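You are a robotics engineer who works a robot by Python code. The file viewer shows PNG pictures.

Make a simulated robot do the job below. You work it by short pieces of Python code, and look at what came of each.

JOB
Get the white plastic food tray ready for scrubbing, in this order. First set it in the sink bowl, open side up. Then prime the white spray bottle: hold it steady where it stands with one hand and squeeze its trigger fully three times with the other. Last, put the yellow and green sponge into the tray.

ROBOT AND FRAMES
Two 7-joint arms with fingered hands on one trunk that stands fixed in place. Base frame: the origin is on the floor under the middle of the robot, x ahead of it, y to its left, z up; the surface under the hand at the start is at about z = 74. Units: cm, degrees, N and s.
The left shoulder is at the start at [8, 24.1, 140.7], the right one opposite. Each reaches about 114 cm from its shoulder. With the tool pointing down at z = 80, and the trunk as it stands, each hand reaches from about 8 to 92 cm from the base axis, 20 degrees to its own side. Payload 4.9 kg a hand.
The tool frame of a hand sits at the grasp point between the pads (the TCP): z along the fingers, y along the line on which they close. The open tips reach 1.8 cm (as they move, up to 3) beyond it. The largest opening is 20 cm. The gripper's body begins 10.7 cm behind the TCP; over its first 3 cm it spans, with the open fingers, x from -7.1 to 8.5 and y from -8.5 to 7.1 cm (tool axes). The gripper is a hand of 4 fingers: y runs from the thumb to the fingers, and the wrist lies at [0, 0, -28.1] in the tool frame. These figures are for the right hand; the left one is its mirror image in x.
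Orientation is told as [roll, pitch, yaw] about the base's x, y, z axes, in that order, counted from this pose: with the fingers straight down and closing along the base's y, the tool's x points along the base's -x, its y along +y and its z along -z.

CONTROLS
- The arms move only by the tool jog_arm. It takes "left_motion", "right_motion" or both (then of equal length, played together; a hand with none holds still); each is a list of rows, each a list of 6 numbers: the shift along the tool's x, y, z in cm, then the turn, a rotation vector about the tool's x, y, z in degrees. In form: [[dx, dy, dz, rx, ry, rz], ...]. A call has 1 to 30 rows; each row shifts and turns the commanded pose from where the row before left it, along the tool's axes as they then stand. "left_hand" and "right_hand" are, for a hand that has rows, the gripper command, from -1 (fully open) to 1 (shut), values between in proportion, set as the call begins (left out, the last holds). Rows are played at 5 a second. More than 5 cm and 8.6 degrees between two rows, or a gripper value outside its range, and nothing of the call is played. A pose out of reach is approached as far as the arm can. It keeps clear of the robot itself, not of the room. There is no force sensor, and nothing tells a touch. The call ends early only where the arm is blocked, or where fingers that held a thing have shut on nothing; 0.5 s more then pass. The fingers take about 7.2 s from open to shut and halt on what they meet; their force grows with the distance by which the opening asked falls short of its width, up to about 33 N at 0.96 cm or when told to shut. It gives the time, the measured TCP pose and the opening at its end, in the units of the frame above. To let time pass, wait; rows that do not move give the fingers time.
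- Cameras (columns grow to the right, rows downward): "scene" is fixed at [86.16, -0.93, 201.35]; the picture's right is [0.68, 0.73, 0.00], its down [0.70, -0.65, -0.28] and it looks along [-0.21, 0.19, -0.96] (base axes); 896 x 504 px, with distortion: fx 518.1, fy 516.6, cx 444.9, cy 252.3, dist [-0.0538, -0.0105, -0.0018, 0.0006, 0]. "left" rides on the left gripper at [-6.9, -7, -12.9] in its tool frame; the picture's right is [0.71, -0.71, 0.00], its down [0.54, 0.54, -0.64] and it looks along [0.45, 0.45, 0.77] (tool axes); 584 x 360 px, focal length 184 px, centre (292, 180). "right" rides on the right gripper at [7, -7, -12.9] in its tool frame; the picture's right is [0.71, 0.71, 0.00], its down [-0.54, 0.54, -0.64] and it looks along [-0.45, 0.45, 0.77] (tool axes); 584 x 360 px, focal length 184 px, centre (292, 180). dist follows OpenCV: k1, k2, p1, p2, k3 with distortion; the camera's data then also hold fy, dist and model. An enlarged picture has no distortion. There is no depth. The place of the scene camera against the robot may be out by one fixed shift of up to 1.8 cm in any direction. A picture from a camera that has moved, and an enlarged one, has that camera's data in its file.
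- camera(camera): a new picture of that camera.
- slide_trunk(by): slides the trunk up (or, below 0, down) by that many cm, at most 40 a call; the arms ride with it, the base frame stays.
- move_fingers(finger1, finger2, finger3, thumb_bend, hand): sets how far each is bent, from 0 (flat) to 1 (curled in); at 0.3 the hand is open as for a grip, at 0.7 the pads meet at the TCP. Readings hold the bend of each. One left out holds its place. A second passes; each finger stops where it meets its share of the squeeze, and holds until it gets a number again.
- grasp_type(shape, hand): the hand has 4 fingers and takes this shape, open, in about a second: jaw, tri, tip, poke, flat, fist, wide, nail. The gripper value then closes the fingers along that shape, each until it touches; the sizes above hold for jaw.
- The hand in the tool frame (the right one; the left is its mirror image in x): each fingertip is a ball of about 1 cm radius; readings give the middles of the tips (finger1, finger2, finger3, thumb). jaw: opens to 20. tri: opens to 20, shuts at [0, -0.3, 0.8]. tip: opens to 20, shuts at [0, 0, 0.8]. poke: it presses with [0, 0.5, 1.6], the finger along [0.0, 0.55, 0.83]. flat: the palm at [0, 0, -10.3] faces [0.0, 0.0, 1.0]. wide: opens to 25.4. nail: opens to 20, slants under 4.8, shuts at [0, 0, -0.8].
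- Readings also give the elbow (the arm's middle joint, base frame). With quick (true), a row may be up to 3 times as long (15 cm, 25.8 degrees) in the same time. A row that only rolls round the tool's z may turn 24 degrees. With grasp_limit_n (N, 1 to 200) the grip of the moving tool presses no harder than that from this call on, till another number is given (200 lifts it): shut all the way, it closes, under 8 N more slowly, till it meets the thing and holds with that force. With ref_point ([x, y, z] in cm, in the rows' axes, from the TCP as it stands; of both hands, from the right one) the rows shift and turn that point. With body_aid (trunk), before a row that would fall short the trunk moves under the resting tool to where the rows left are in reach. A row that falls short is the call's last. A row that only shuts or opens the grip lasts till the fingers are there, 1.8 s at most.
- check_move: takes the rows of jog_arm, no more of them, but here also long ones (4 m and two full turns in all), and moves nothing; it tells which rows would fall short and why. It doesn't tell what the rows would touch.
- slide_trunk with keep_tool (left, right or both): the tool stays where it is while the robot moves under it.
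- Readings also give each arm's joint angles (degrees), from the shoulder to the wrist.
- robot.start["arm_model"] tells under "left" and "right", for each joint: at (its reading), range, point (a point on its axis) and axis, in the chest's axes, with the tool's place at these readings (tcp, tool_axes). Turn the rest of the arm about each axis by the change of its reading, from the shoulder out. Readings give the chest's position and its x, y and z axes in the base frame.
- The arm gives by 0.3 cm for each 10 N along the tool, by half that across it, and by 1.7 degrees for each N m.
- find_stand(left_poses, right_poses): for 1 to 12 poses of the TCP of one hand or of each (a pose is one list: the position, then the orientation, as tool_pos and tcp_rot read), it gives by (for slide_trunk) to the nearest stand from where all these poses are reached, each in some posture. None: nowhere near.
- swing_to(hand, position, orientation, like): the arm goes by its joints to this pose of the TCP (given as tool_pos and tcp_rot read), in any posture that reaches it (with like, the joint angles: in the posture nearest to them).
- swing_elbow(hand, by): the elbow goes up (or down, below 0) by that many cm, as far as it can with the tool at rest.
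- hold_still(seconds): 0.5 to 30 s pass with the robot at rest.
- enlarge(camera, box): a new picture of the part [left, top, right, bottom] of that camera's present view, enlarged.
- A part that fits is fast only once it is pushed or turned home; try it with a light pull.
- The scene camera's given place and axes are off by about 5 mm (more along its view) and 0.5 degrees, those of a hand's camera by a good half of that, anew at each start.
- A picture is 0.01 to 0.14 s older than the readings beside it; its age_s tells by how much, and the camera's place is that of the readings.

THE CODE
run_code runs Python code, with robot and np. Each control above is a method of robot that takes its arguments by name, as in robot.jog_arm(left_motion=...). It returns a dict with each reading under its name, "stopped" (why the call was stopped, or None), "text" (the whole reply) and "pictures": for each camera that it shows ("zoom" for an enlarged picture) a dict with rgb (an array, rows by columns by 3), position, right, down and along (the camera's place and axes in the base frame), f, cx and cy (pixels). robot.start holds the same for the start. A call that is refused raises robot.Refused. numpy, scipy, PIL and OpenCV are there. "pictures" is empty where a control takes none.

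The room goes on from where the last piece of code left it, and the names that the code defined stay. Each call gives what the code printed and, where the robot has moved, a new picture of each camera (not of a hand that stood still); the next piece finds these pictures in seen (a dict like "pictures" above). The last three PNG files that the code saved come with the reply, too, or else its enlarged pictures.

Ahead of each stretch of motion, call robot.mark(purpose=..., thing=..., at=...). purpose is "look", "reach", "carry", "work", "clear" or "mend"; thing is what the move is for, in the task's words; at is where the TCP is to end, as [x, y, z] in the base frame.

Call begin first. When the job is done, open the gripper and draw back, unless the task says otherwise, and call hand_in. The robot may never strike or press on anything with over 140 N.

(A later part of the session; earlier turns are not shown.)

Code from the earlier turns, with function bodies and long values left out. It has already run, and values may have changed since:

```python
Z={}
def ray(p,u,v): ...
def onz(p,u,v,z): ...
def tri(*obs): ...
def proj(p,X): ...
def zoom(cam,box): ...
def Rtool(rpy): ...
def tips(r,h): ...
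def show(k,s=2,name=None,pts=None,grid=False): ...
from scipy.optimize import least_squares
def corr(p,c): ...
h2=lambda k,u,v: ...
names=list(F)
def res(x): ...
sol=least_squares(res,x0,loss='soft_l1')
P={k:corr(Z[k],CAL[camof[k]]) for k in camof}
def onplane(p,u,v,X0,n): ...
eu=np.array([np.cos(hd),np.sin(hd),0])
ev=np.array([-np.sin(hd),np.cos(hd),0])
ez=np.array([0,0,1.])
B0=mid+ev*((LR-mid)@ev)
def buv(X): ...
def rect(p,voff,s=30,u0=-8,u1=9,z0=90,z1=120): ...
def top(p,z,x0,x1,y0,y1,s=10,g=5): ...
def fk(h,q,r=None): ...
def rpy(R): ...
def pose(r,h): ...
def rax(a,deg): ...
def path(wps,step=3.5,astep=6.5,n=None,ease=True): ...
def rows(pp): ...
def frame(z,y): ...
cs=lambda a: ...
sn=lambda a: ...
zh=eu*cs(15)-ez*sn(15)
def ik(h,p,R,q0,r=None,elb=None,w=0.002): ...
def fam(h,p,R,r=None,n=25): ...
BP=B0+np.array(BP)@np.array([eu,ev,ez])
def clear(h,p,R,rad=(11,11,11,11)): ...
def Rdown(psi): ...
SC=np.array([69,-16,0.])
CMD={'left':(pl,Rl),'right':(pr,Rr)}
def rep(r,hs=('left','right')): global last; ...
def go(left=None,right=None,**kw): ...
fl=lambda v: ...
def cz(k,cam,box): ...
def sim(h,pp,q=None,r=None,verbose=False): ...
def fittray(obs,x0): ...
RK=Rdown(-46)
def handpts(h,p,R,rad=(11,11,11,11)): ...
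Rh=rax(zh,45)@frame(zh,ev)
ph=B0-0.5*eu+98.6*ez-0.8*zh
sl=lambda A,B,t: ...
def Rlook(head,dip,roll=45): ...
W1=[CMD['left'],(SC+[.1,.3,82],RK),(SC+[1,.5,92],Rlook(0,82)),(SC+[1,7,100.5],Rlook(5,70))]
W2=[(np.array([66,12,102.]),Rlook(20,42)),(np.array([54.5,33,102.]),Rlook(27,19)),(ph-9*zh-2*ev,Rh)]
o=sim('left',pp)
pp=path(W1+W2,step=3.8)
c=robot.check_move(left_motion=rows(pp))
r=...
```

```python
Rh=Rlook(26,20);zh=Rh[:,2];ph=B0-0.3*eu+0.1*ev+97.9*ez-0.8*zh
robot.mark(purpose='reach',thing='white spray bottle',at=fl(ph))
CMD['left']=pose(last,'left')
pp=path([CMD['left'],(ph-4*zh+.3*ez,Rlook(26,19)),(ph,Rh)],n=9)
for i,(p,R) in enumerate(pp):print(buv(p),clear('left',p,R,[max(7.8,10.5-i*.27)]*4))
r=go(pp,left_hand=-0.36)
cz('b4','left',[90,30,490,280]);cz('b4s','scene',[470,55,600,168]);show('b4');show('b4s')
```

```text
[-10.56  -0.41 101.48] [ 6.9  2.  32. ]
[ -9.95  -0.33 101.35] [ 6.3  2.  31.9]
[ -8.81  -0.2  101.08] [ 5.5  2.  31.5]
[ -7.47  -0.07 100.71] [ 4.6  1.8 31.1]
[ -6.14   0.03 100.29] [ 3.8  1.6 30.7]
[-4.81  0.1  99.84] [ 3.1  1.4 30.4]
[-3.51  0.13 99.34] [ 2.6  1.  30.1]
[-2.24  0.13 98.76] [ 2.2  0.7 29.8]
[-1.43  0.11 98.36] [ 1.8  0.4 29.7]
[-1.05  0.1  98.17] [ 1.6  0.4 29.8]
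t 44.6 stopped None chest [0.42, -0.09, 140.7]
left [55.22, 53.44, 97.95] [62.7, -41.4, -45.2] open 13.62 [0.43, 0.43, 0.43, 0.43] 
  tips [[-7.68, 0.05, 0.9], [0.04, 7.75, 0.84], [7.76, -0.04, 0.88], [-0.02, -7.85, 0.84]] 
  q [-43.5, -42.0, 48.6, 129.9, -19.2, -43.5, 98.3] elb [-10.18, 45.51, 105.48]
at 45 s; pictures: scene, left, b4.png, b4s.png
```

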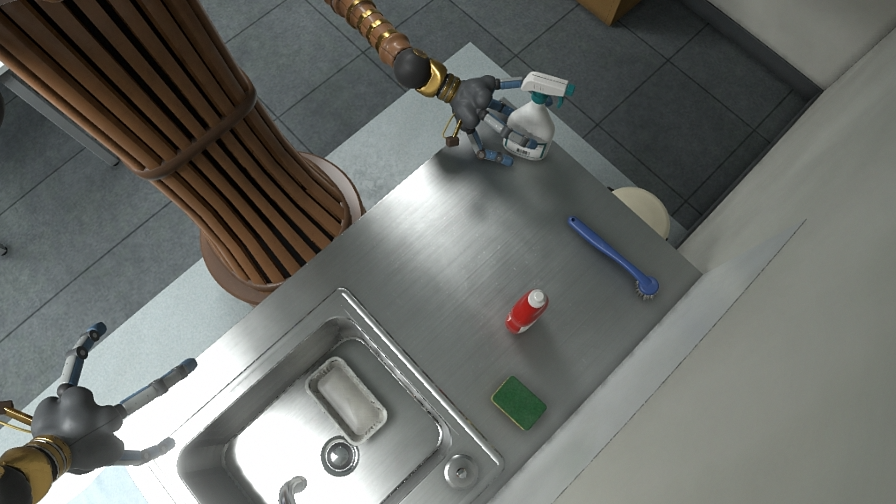

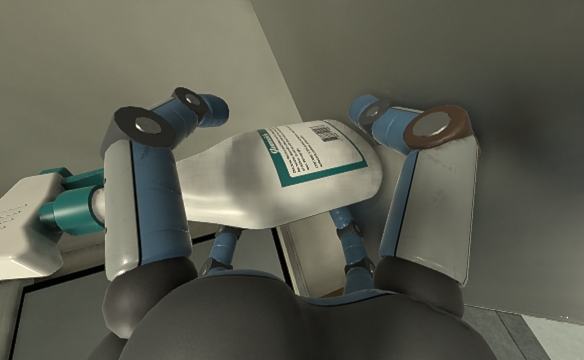

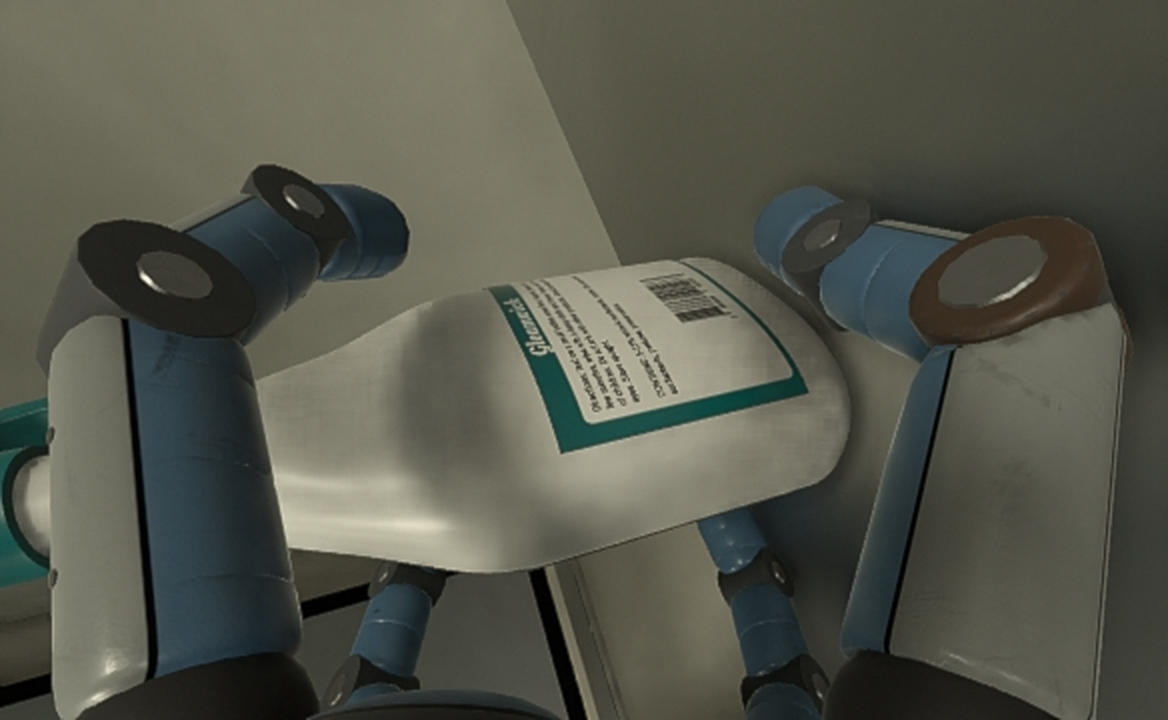

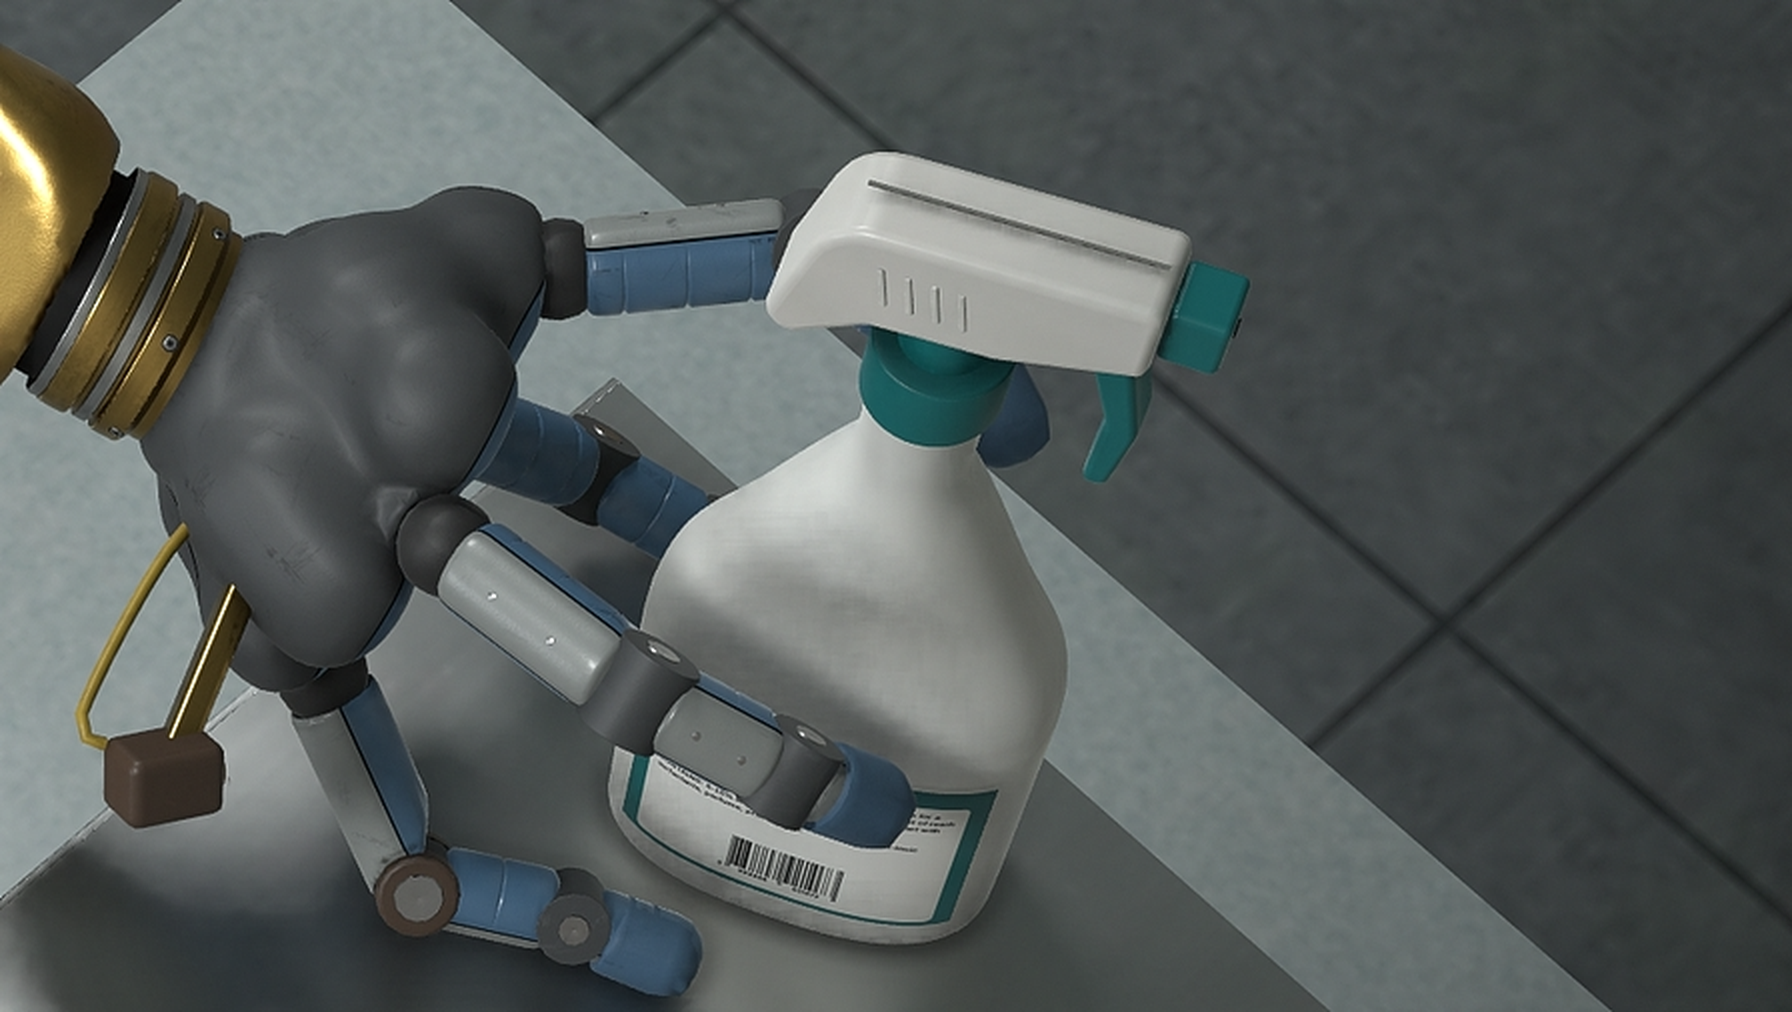

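```python
FX={n:sol.x[18+3*i:21+3*i] for i,n in enumerate(names)}
ob={'labTL':(562,453),'labBL':(808,392),'barTL':(681,323),'barTR':(640,280)}
s=least_squares(lambda d:np.concatenate([proj(P['b4'],FX[k]+d)-np.array(v)/2 for k,v in ob.items()]),[0,0,0]);print(s.x,s.x@eu,s.x@ev,s.fun)
off=buv(last['left_tool_pos'])[1]-s.x@ev;print('v offset of TCP from bottle',off,[buv(t) for t in tips(last,'left')])
if abs(off)<.4:
    r=robot.jog_arm(left_motion=[[0]*6],left_hand=1,grasp_limit_n=15);rep(r,['left'])
    print([buv(t) for t in tips(last,'left')])
    cz('b5','left',[0,30,490,300]);cz('b5s','scene',[470,55,600,168]);show('b5');show('b5s')
```

```text
[0.19 0.15 0.23] 0.2330139475361822 0.05501198962244832 [ 0.03  0.12 -0.06 -0.1   0.35 -0.35 -0.36  0.36]
v offset of TCP from bottle 0.09962705569502359 [array([  1.77,  -5.26, 102.75]), array([  1.74,   5.64, 102.8 ]), array([-2.  ,  5.64, 92.49]), array([-2.07, -5.39, 92.44])]
t 47.5 stopped None chest [0.44, -0.1, 140.69]
left [55.25, 53.41, 97.94] [62.5, -41.6, -45.1] open 8.18 [0.55, 0.56, 0.56, 0.53] 
  tips [[-4.7, -0.34, 0.64], [0.34, 4.55, 0.72], [4.48, 0.35, 0.66], [-0.02, -5.04, 0.74]] 
  q [-43.6, -42.0, 48.7, 129.9, -19.0, -43.6, 98.3] elb [-10.04, 45.52, 105.44]
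[array([  0.73,  -3.45, 100.61]), array([  0.79,   3.57, 100.48]), array([-1.31,  3.53, 94.97]), array([-1.47, -3.46, 94.35])]
at 48 s; pictures: scene, left, b5.png, b5s.png
```

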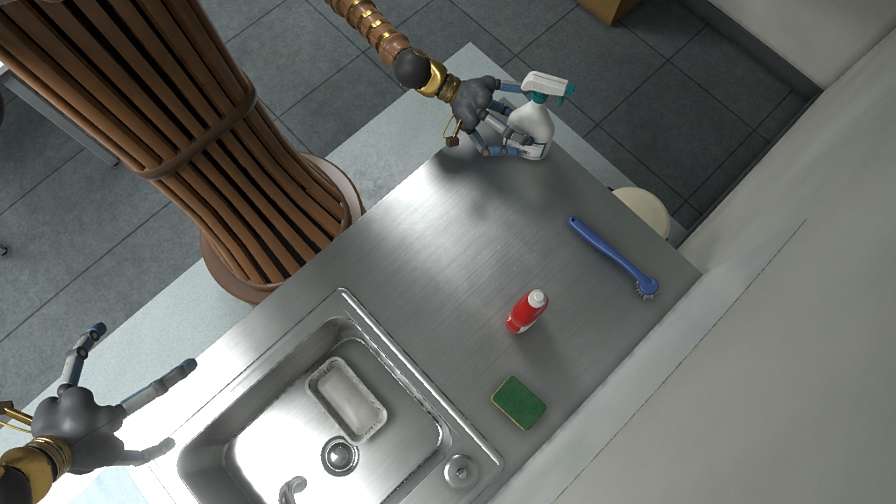

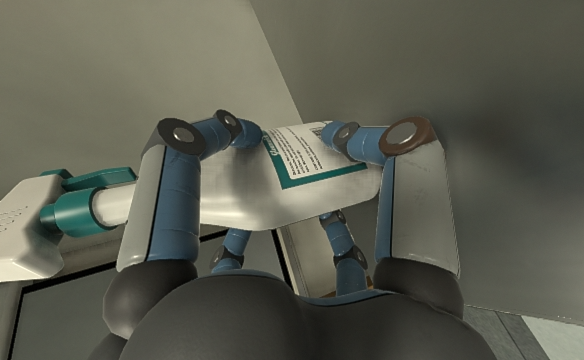

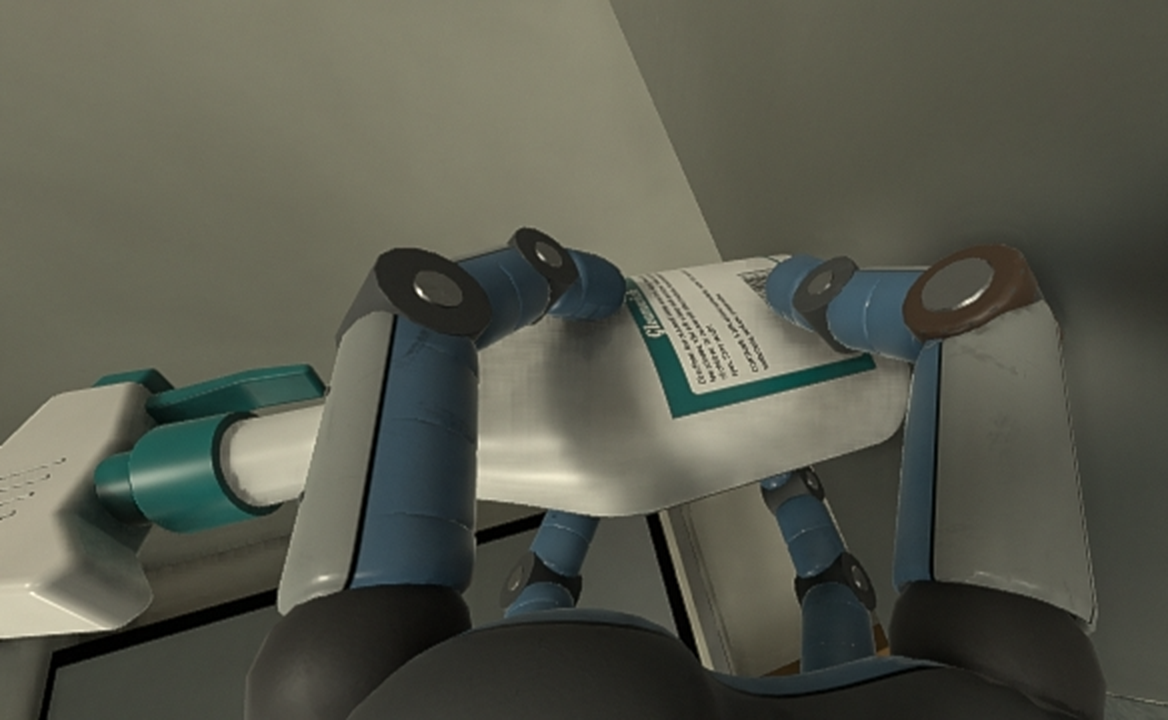

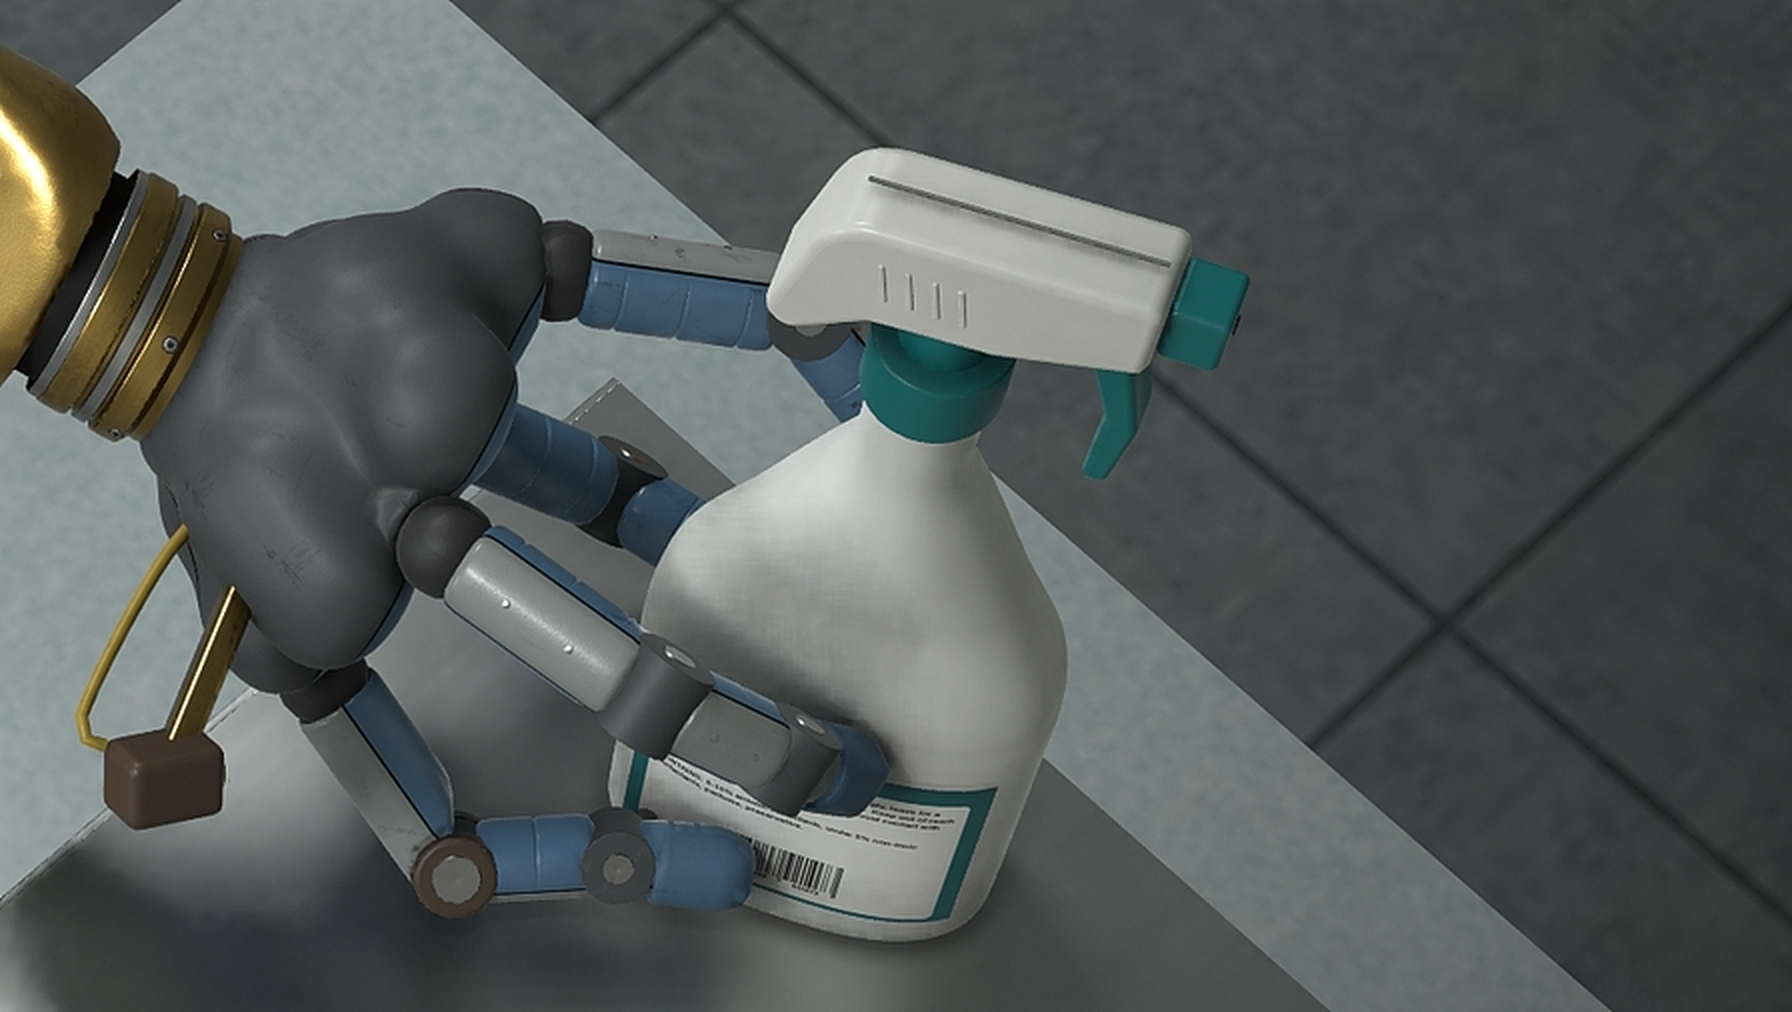

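```python
zs=ev*cs(22)-ez*sn(22);Rs=frame(zs,eu*cs(8)+ez*sn(8))
pc=B0+1.3*eu+.05*ev+111.45*ez;ps=pc-.8*zs
robot.mark(purpose='reach',thing='trigger of the white spray bottle',at=fl(ps))
r=robot.grasp_type(shape='tip',hand='right');rep(r)
XL,rL=handpts('left',*pose(last,'left'),[4.7]*4)
def hh(p,R,rad):
    X,r_=handpts('right',p,R,rad);return (np.linalg.norm(X[:,None]-XL[None],axis=2)-r_[:,None]-rL[None]).min().round(1)
CMD['right']=pose(last,'right')
WR=[CMD['right'],(np.array([58,5,118.]),sl(CMD['right'][1],Rs,.6)),(ps-17*zs-np.array([2.5,0,0]),Rs),(ps-5*zs,Rs)]
pp=path(WR,step=4);o=sim('right',pp+[(ps,Rs)]);print(len(pp))
rad=[14.6,6,14.6,6]
for (p,R),(q,e,pts) in zip(pp[1:]+[(ps,Rs)],o):print('  ',p.round(0),q.round(0),round(e,1),pts[3].round(0),pts[5].round(0),clear('right',p,R,rad),hh(p,R,rad))
print(robot.check_move(right_motion=rows(pp+[(ps,Rs),(ps+zs,Rs)]))['text'])
```

```text
t 48.4 stopped None chest [0.44, -0.1, 140.69]
left [55.23, 53.42, 97.94] [62.4, -41.3, -45.1] open 8.18 [0.55, 0.56, 0.56, 0.53] 
  tips [[-4.7, -0.34, 0.64], [0.26, 4.48, 0.72], [4.48, 0.35, 0.66], [-0.02, -5.04, 0.74]] 
  q [-43.6, -42.0, 48.7, 129.9, -19.0, -43.7, 98.2] elb [-10.04, 45.52, 105.44]
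right [49.84, -35.83, 116.05] [13.6, 26.5, -17.2] open 20.0 [0.0, 0.3, 0.0, 0.3] 
  tips [[14.21, 0.01, -1.08], [0.04, 10.87, 0.79], [-14.24, -0.06, -0.97], [0.03, -11.0, 0.79]] 
  q [75.3, 85.0, -86.0, 111.2, 116.2, -99.1, -30.3] elb [23.54, -66.28, 137.1]
28
   [ 50. -34. 116.] [ 73.  85. -86. 110. 117. -98. -29.] 0.0 [ 25. -66. 137.] [ 60. -45. 140.] [78.2 18.5 55. ] 66.6
   [ 51. -31. 116.] [ 71.  84. -86. 109. 118. -97. -25.] 0.0 [ 26. -65. 136.] [ 61. -42. 140.] [75.5 18.3 52.4] 64.0
   [ 52. -28. 117.] [ 67.  84. -87. 109. 120. -95. -21.] 0.0 [ 29. -64. 136.] [ 62. -40. 140.] [72.4 18.  49.2] 60.9
   [ 52. -25. 117.] [ 64.  83. -87. 108. 121. -93. -18.] 0.0 [ 31. -62. 136.] [ 64. -37. 139.] [69.1 17.8 46.1] 57.9
   [ 53. -21. 117.] [ 61.  83. -87. 107. 123. -91. -14.] 0.0 [ 33. -61. 135.] [ 65. -35. 139.] [65.9 17.5 43. ] 54.9
   [ 54. -18. 117.] [ 58.  82. -86. 106. 124. -89. -11.] 0.0 [ 35. -60. 135.] [ 66. -32. 138.] [62.7 17.3 40. ] 51.9
   [ 55. -14. 117.] [ 55.  82. -86. 105. 125. -87.  -8.] 0.0 [ 37. -58. 134.] [ 67. -29. 138.] [59.4 17.  37. ] 49.0
   [ 55. -11. 118.] [ 51.  81. -86. 103. 125. -85.  -6.] 0.0 [ 38. -56. 134.] [ 67. -27. 138.] [56.2 16.8 34. ] 46.1
   [ 56.  -8. 118.] [ 48.  80. -86. 102. 126. -83.  -3.] 0.0 [ 40. -54. 133.] [ 68. -24. 137.] [53.  16.5 31.1] 43.3
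   [ 57.  -4. 118.] [ 45.  80. -86. 100. 127. -80.  -1.] 0.0 [ 42. -52. 133.] [ 69. -21. 136.] [49.8 16.2 28.3] 40.5
   [ 57.  -1. 118.] [ 42.  79. -86.  99. 127. -78.   1.] 0.0 [ 43. -50. 133.] [ 70. -18. 136.] [46.7 16.  25.5] 37.8
   [ 58.   3. 118.] [ 38.  78. -86.  97. 127. -76.   3.] 0.0 [ 45. -48. 132.] [ 70. -16. 135.] [43.5 15.7 22.9] 35.2
   [ 58.   6. 118.] [ 35.  78. -86.  95. 128. -73.   5.] 0.0 [ 46. -46. 132.] [ 71. -13. 135.] [40.4 15.4 20.4] 32.7
   [ 59.  10. 118.] [ 32.  77. -85.  93. 128. -71.   6.] 0.0 [ 47. -44. 131.] [ 71. -10. 134.] [37.3 15.  18.1] 30.4
   [ 59.  13. 118.] [ 28.  76. -85.  90. 129. -69.   8.] 0.0 [ 48. -41. 131.] [ 72.  -7. 133.] [34.3 14.7 16.1] 28.3
   [ 60.  16. 118.] [ 25.  75. -85.  87. 129. -67.   9.] 0.0 [ 49. -39. 130.] [ 72.  -4. 132.] [31.3 14.4 14.3] 26.3
   [ 60.  20. 118.] [ 21.  75. -84.  85. 130. -65.  10.] 0.0 [ 50. -36. 129.] [ 72.  -2. 132.] [28.4 14.1 13. ] 24.3
   [ 61.  23. 118.] [ 18.  74. -83.  81. 130. -63.  10.] 0.0 [ 50. -33. 129.] [ 73.   1. 131.] [25.6 13.8 12.2] 21.6
   [ 61.  27. 118.] [ 14.  73. -83.  78. 131. -61.  11.] 0.0 [ 50. -31. 129.] [ 73.   4. 130.] [22.8 13.6 11.7] 19.1
   [ 62.  30. 118.] [ 10.  73. -82.  74. 131. -59.  11.] 0.0 [ 51. -28. 128.] [ 73.   7. 129.] [20.  13.4 10.4] 17.0
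   [ 62.  34. 118.] [  6.  73. -81.  70. 132. -58.  11.] 0.0 [ 51. -24. 128.] [ 73.  10. 129.] [17.1 13.2  9.9] 15.4
   [ 62.  37. 118.] [  1.  73. -80.  66. 133. -58.  10.] 0.0 [ 51. -21. 129.] [ 73.  14. 129.] [14.1 13.1  9.7] 13.9
   [ 62.  41. 118.] [ -4.  74. -79.  60. 133. -58.   9.] 0.0 [ 51. -17. 129.] [ 73.  17. 129.] [11.  13.  10.3] 11.6
   [ 61.  44. 117.] [ -8.  73. -78.  55. 133. -57.   8.] 0.0 [ 50. -14. 129.] [ 73.  20. 127.] [ 7.9 11.9 11.5] 9.0
   [ 61.  47. 115.] [-12.  73. -78.  51. 134. -57.   6.] 0.0 [ 49. -11. 128.] [ 72.  23. 126.] [ 5.  10.3 10.8] 6.4
   [ 60.  49. 114.] [-15.  72. -77.  47. 134. -57.   4.] 0.0 [ 48.  -9. 128.] [ 71.  25. 125.] [ 3.5  9.1 10.3] 5.0
   [ 60.  49. 114.] [-17.  72. -77.  45. 134. -57.   4.] 0.0 [ 48.  -8. 128.] [ 71.  26. 124.] [ 2.9  8.6 10.2] 4.5
   [ 58.  54. 112.] [-24.  72. -76.  38. 135. -56.   1.] 0.0 [ 45.  -3. 128.] [ 69.  30. 122.] [ 1.8  6.8 11.3] 2.9
every row is in reach
right fingertips at the last pose, as now bent (base frame): [[53.4, 57.6, 124.8], [66.1, 60.4, 112.4], [61.3, 49.7, 98.7], [47.0, 49.9, 109.7]]
at 48 s; pictures: scene
```

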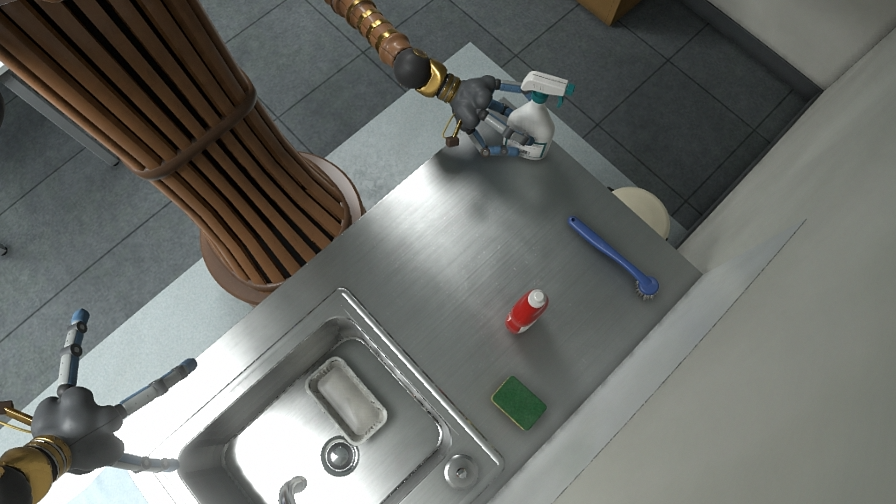

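```python
r=go(right=pp,right_hand=0.0)
cz('h1','right',[150,40,450,260]);cz('h1l','left',[0,90,260,300]);cz('h1s','scene',[470,55,600,168])
T=list(tips(last,'right'))
key=[B0+a*eu+b*ev+c*ez for a,b,c in[(4.05,-.55,111),(4.05,.55,111),(0,-1.65,111.7),(0,-1.65,113.6),(-1.65,0,111.7),(1.65,0,111.7)]]+[FX[k] for k in('rib1t','rib1b','rib4b','line_rear')]
for k in('h1','h1l','h1s'):show(k,pts=T+key)
```

```text
t 55.1 stopped None chest [0.46, 0.32, 140.54]
right [59.53, 49.59, 113.54] [17.6, 66.9, -44.7] open 9.99 [0.0, 0.5, 0.0, 0.5] 
  tips [[14.57, -0.06, -1.27], [0.01, 5.85, 0.78], [-14.63, 0.06, -1.25], [-0.04, -5.99, 0.8]] 
  q [-15.2, 72.0, -76.9, 48.9, 132.8, -55.6, 5.3] elb [48.3, -9.2, 127.63]
at 55 s; pictures: scene, right, h1.png, h1l.png, h1s.png
```

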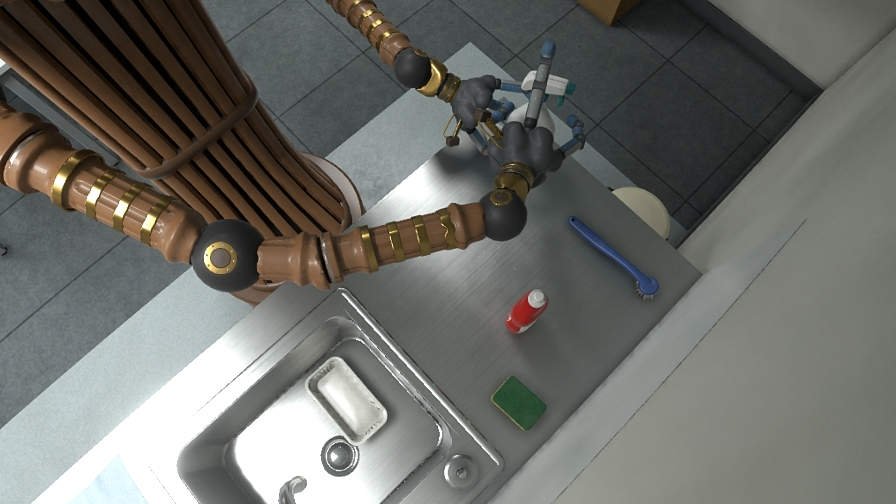

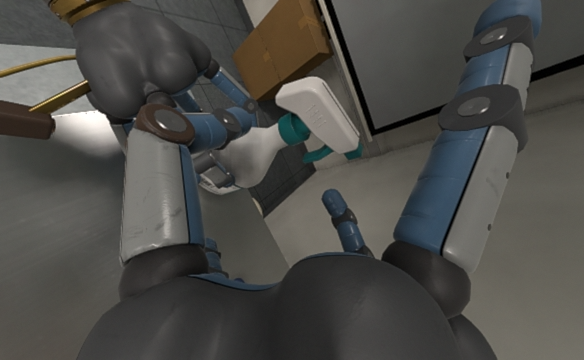

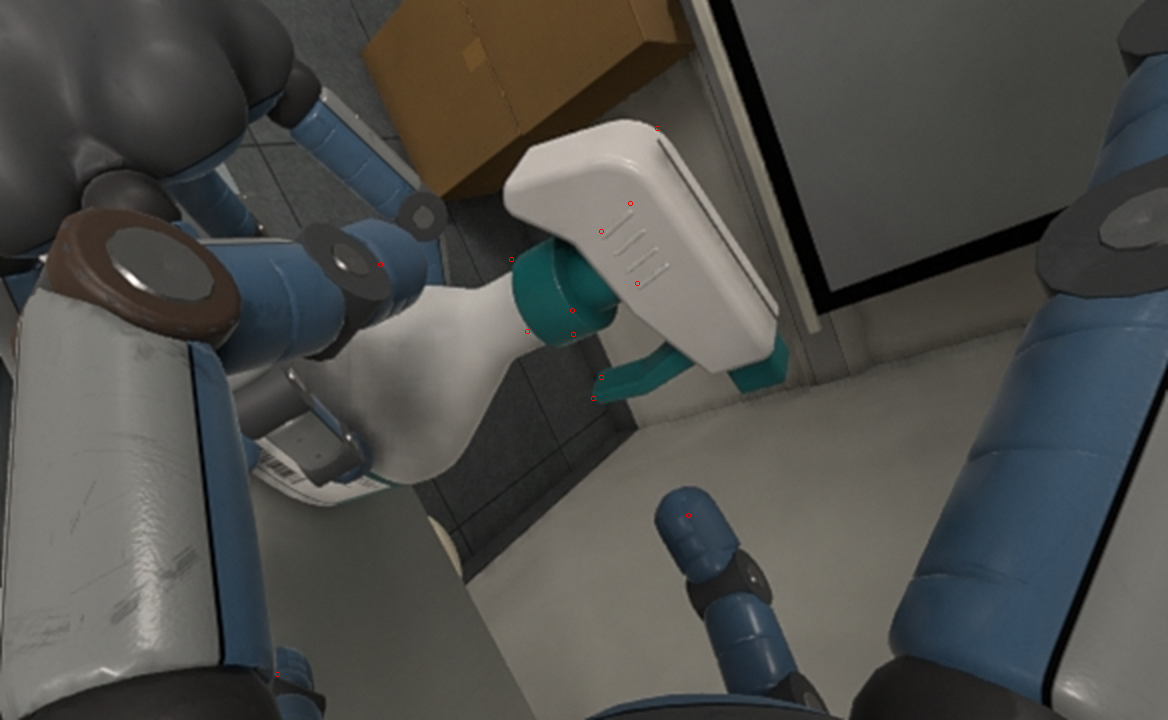

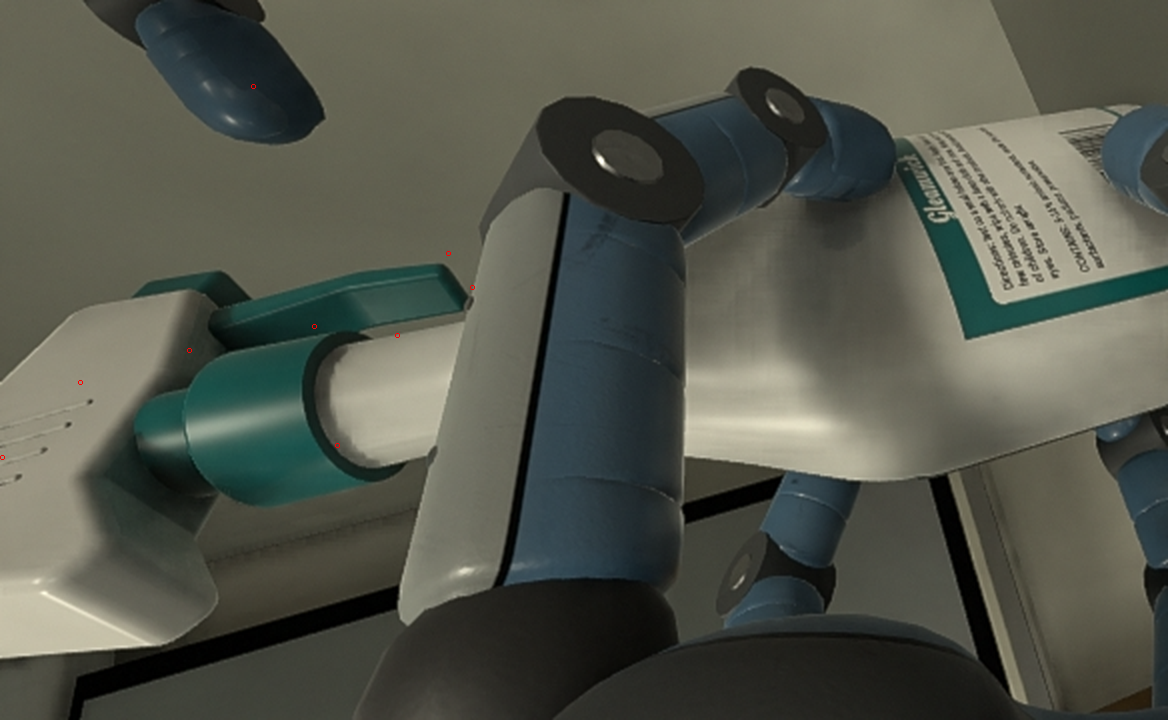

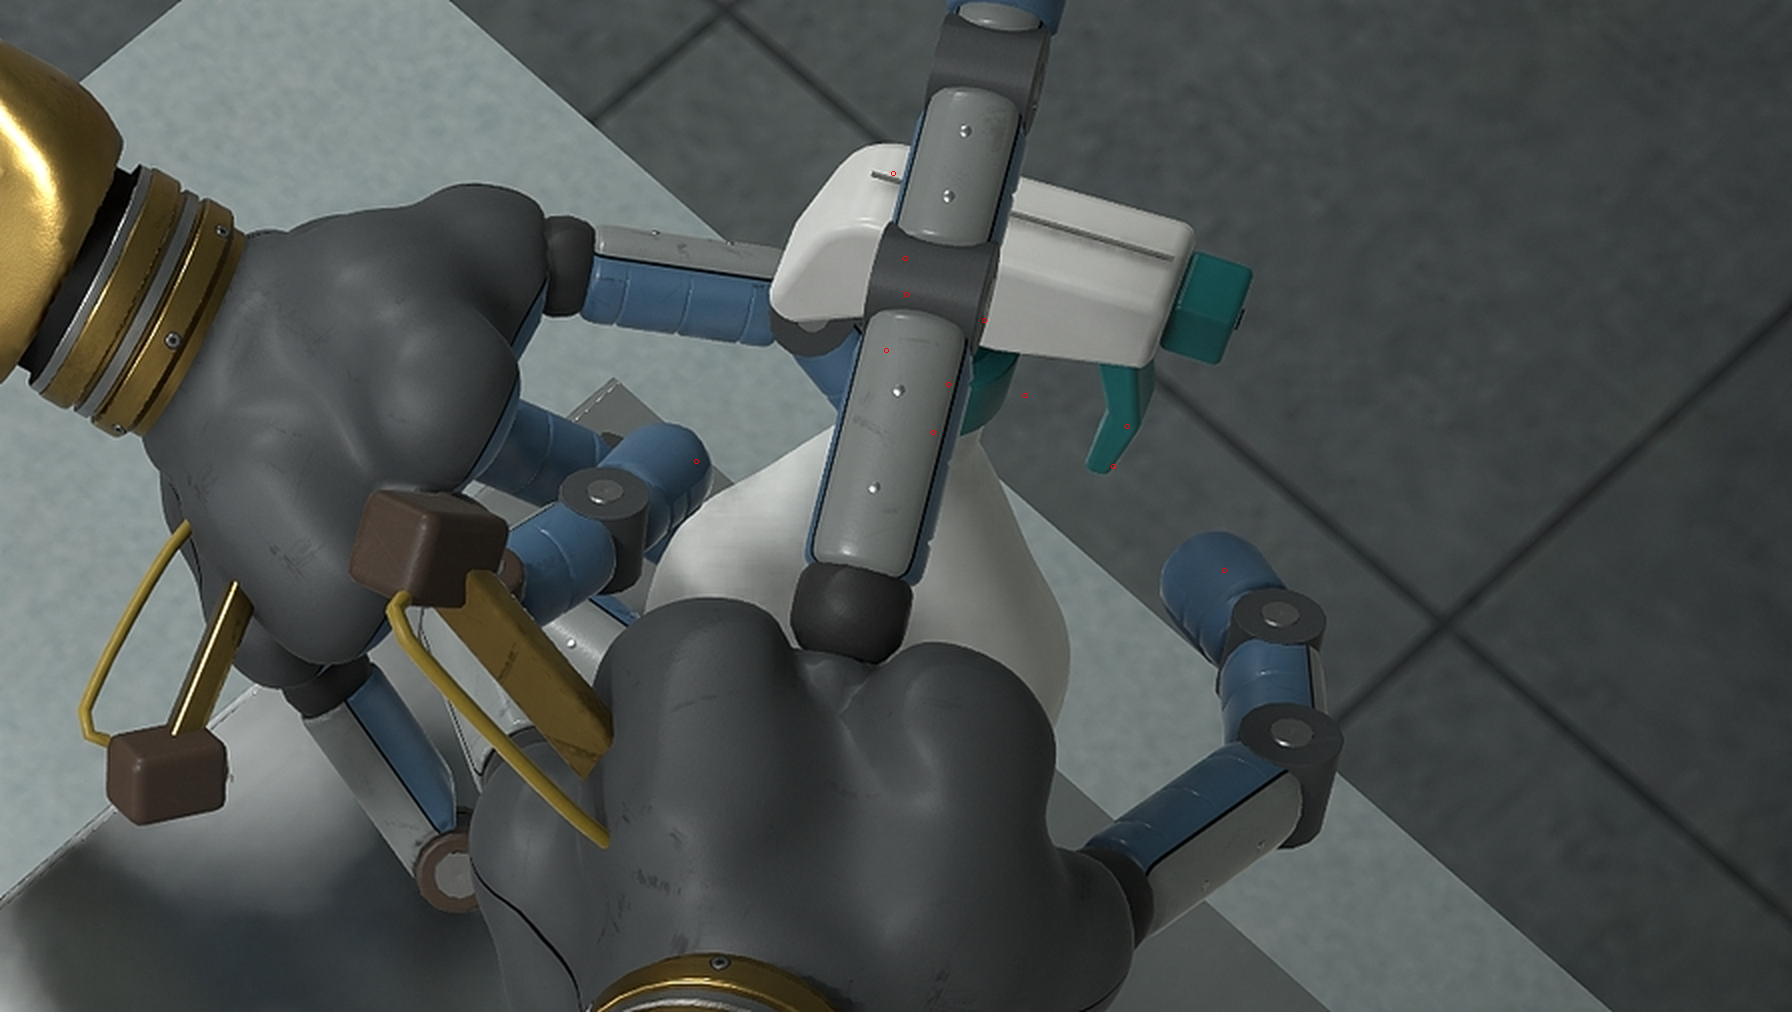

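```python
print(Z['h1s']['position'],Z['b5s']['position'],Z['bot_s']['position'],Z['h1s']['along'],Z['bot_s']['along'])
Xt=key[0]
rel={'h1s':(2,-6),'h1l':(-10,14),'h1':(2,7)}
s=least_squares(lambda d:np.concatenate([(2*(proj(P[k],Xt+d)-proj(P[k],Xt))-v)*(1.5 if k=='h1' else 1) for k,v in rel.items()]),[0,0,0]);print(s.x@eu,s.x@ev,s.x[2],s.fun)
print([buv(t) for t in tips(last,'right')],CMD['right'][0]-last['right_tool_pos'])
```

```text
[ 86.16  -0.93 201.35] [ 86.16  -0.93 201.35] [ 86.16  -0.93 201.35] [-0.21  0.19 -0.96] [-0.21  0.19 -0.96]
-0.006744326103808501 0.008226310302179348 0.18134254912014117 [ -0.49   1.07   1.71 -12.11   2.58 -12.74]
[array([ -0.7 ,  -0.98, 127.41]), array([  7.04,  -4.16, 113.95]), array([  3.21, -11.77, 100.56]), array([ -4.69,  -4.78, 112.49])] [ 0.11 -0.1   0.08]
at 55 s; pictures: none, as the robot has not moved
```

```python
ps2=ps+.2*ez
r=go(right=path([CMD['right'],(ps2,Rs)],n=6),right_hand=-0.0+0.2)
print([buv(t) for t in tips(last,'right')])
def look3(n):
    cz(n,'right',[190,60,410,260]);cz(n+'l','left',[0,120,180,280]);cz(n+'s','scene',[490,62,600,130])
    for k in(n,n+'l',n+'s'):show(k,pts=list(tips(last,'right')))
look3('h2')
```

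```text
t 56.8 stopped None chest [0.44, 0.37, 140.54]
right [57.45, 53.76, 111.89] [17.6, 66.9, -44.7] open 8.03 [0.0, 0.54, 0.0, 0.54] 
  tips [[14.57, -0.06, -1.27], [0.06, 5.02, 0.82], [-14.36, 0.01, -0.99], [-0.06, -5.03, 0.83]] 
  q [-21.7, 71.3, -74.7, 42.4, 132.2, -55.1, 3.4] elb [46.42, -4.45, 127.24]
[array([ -0.74,   3.68, 125.76]), array([  6.17,   0.51, 112.23]), array([ 3.08, -6.77, 99.05]), array([ -3.78,  -0.05, 110.93])]
at 57 s; pictures: scene, right, h2.png, h2l.png, h2s.png
```

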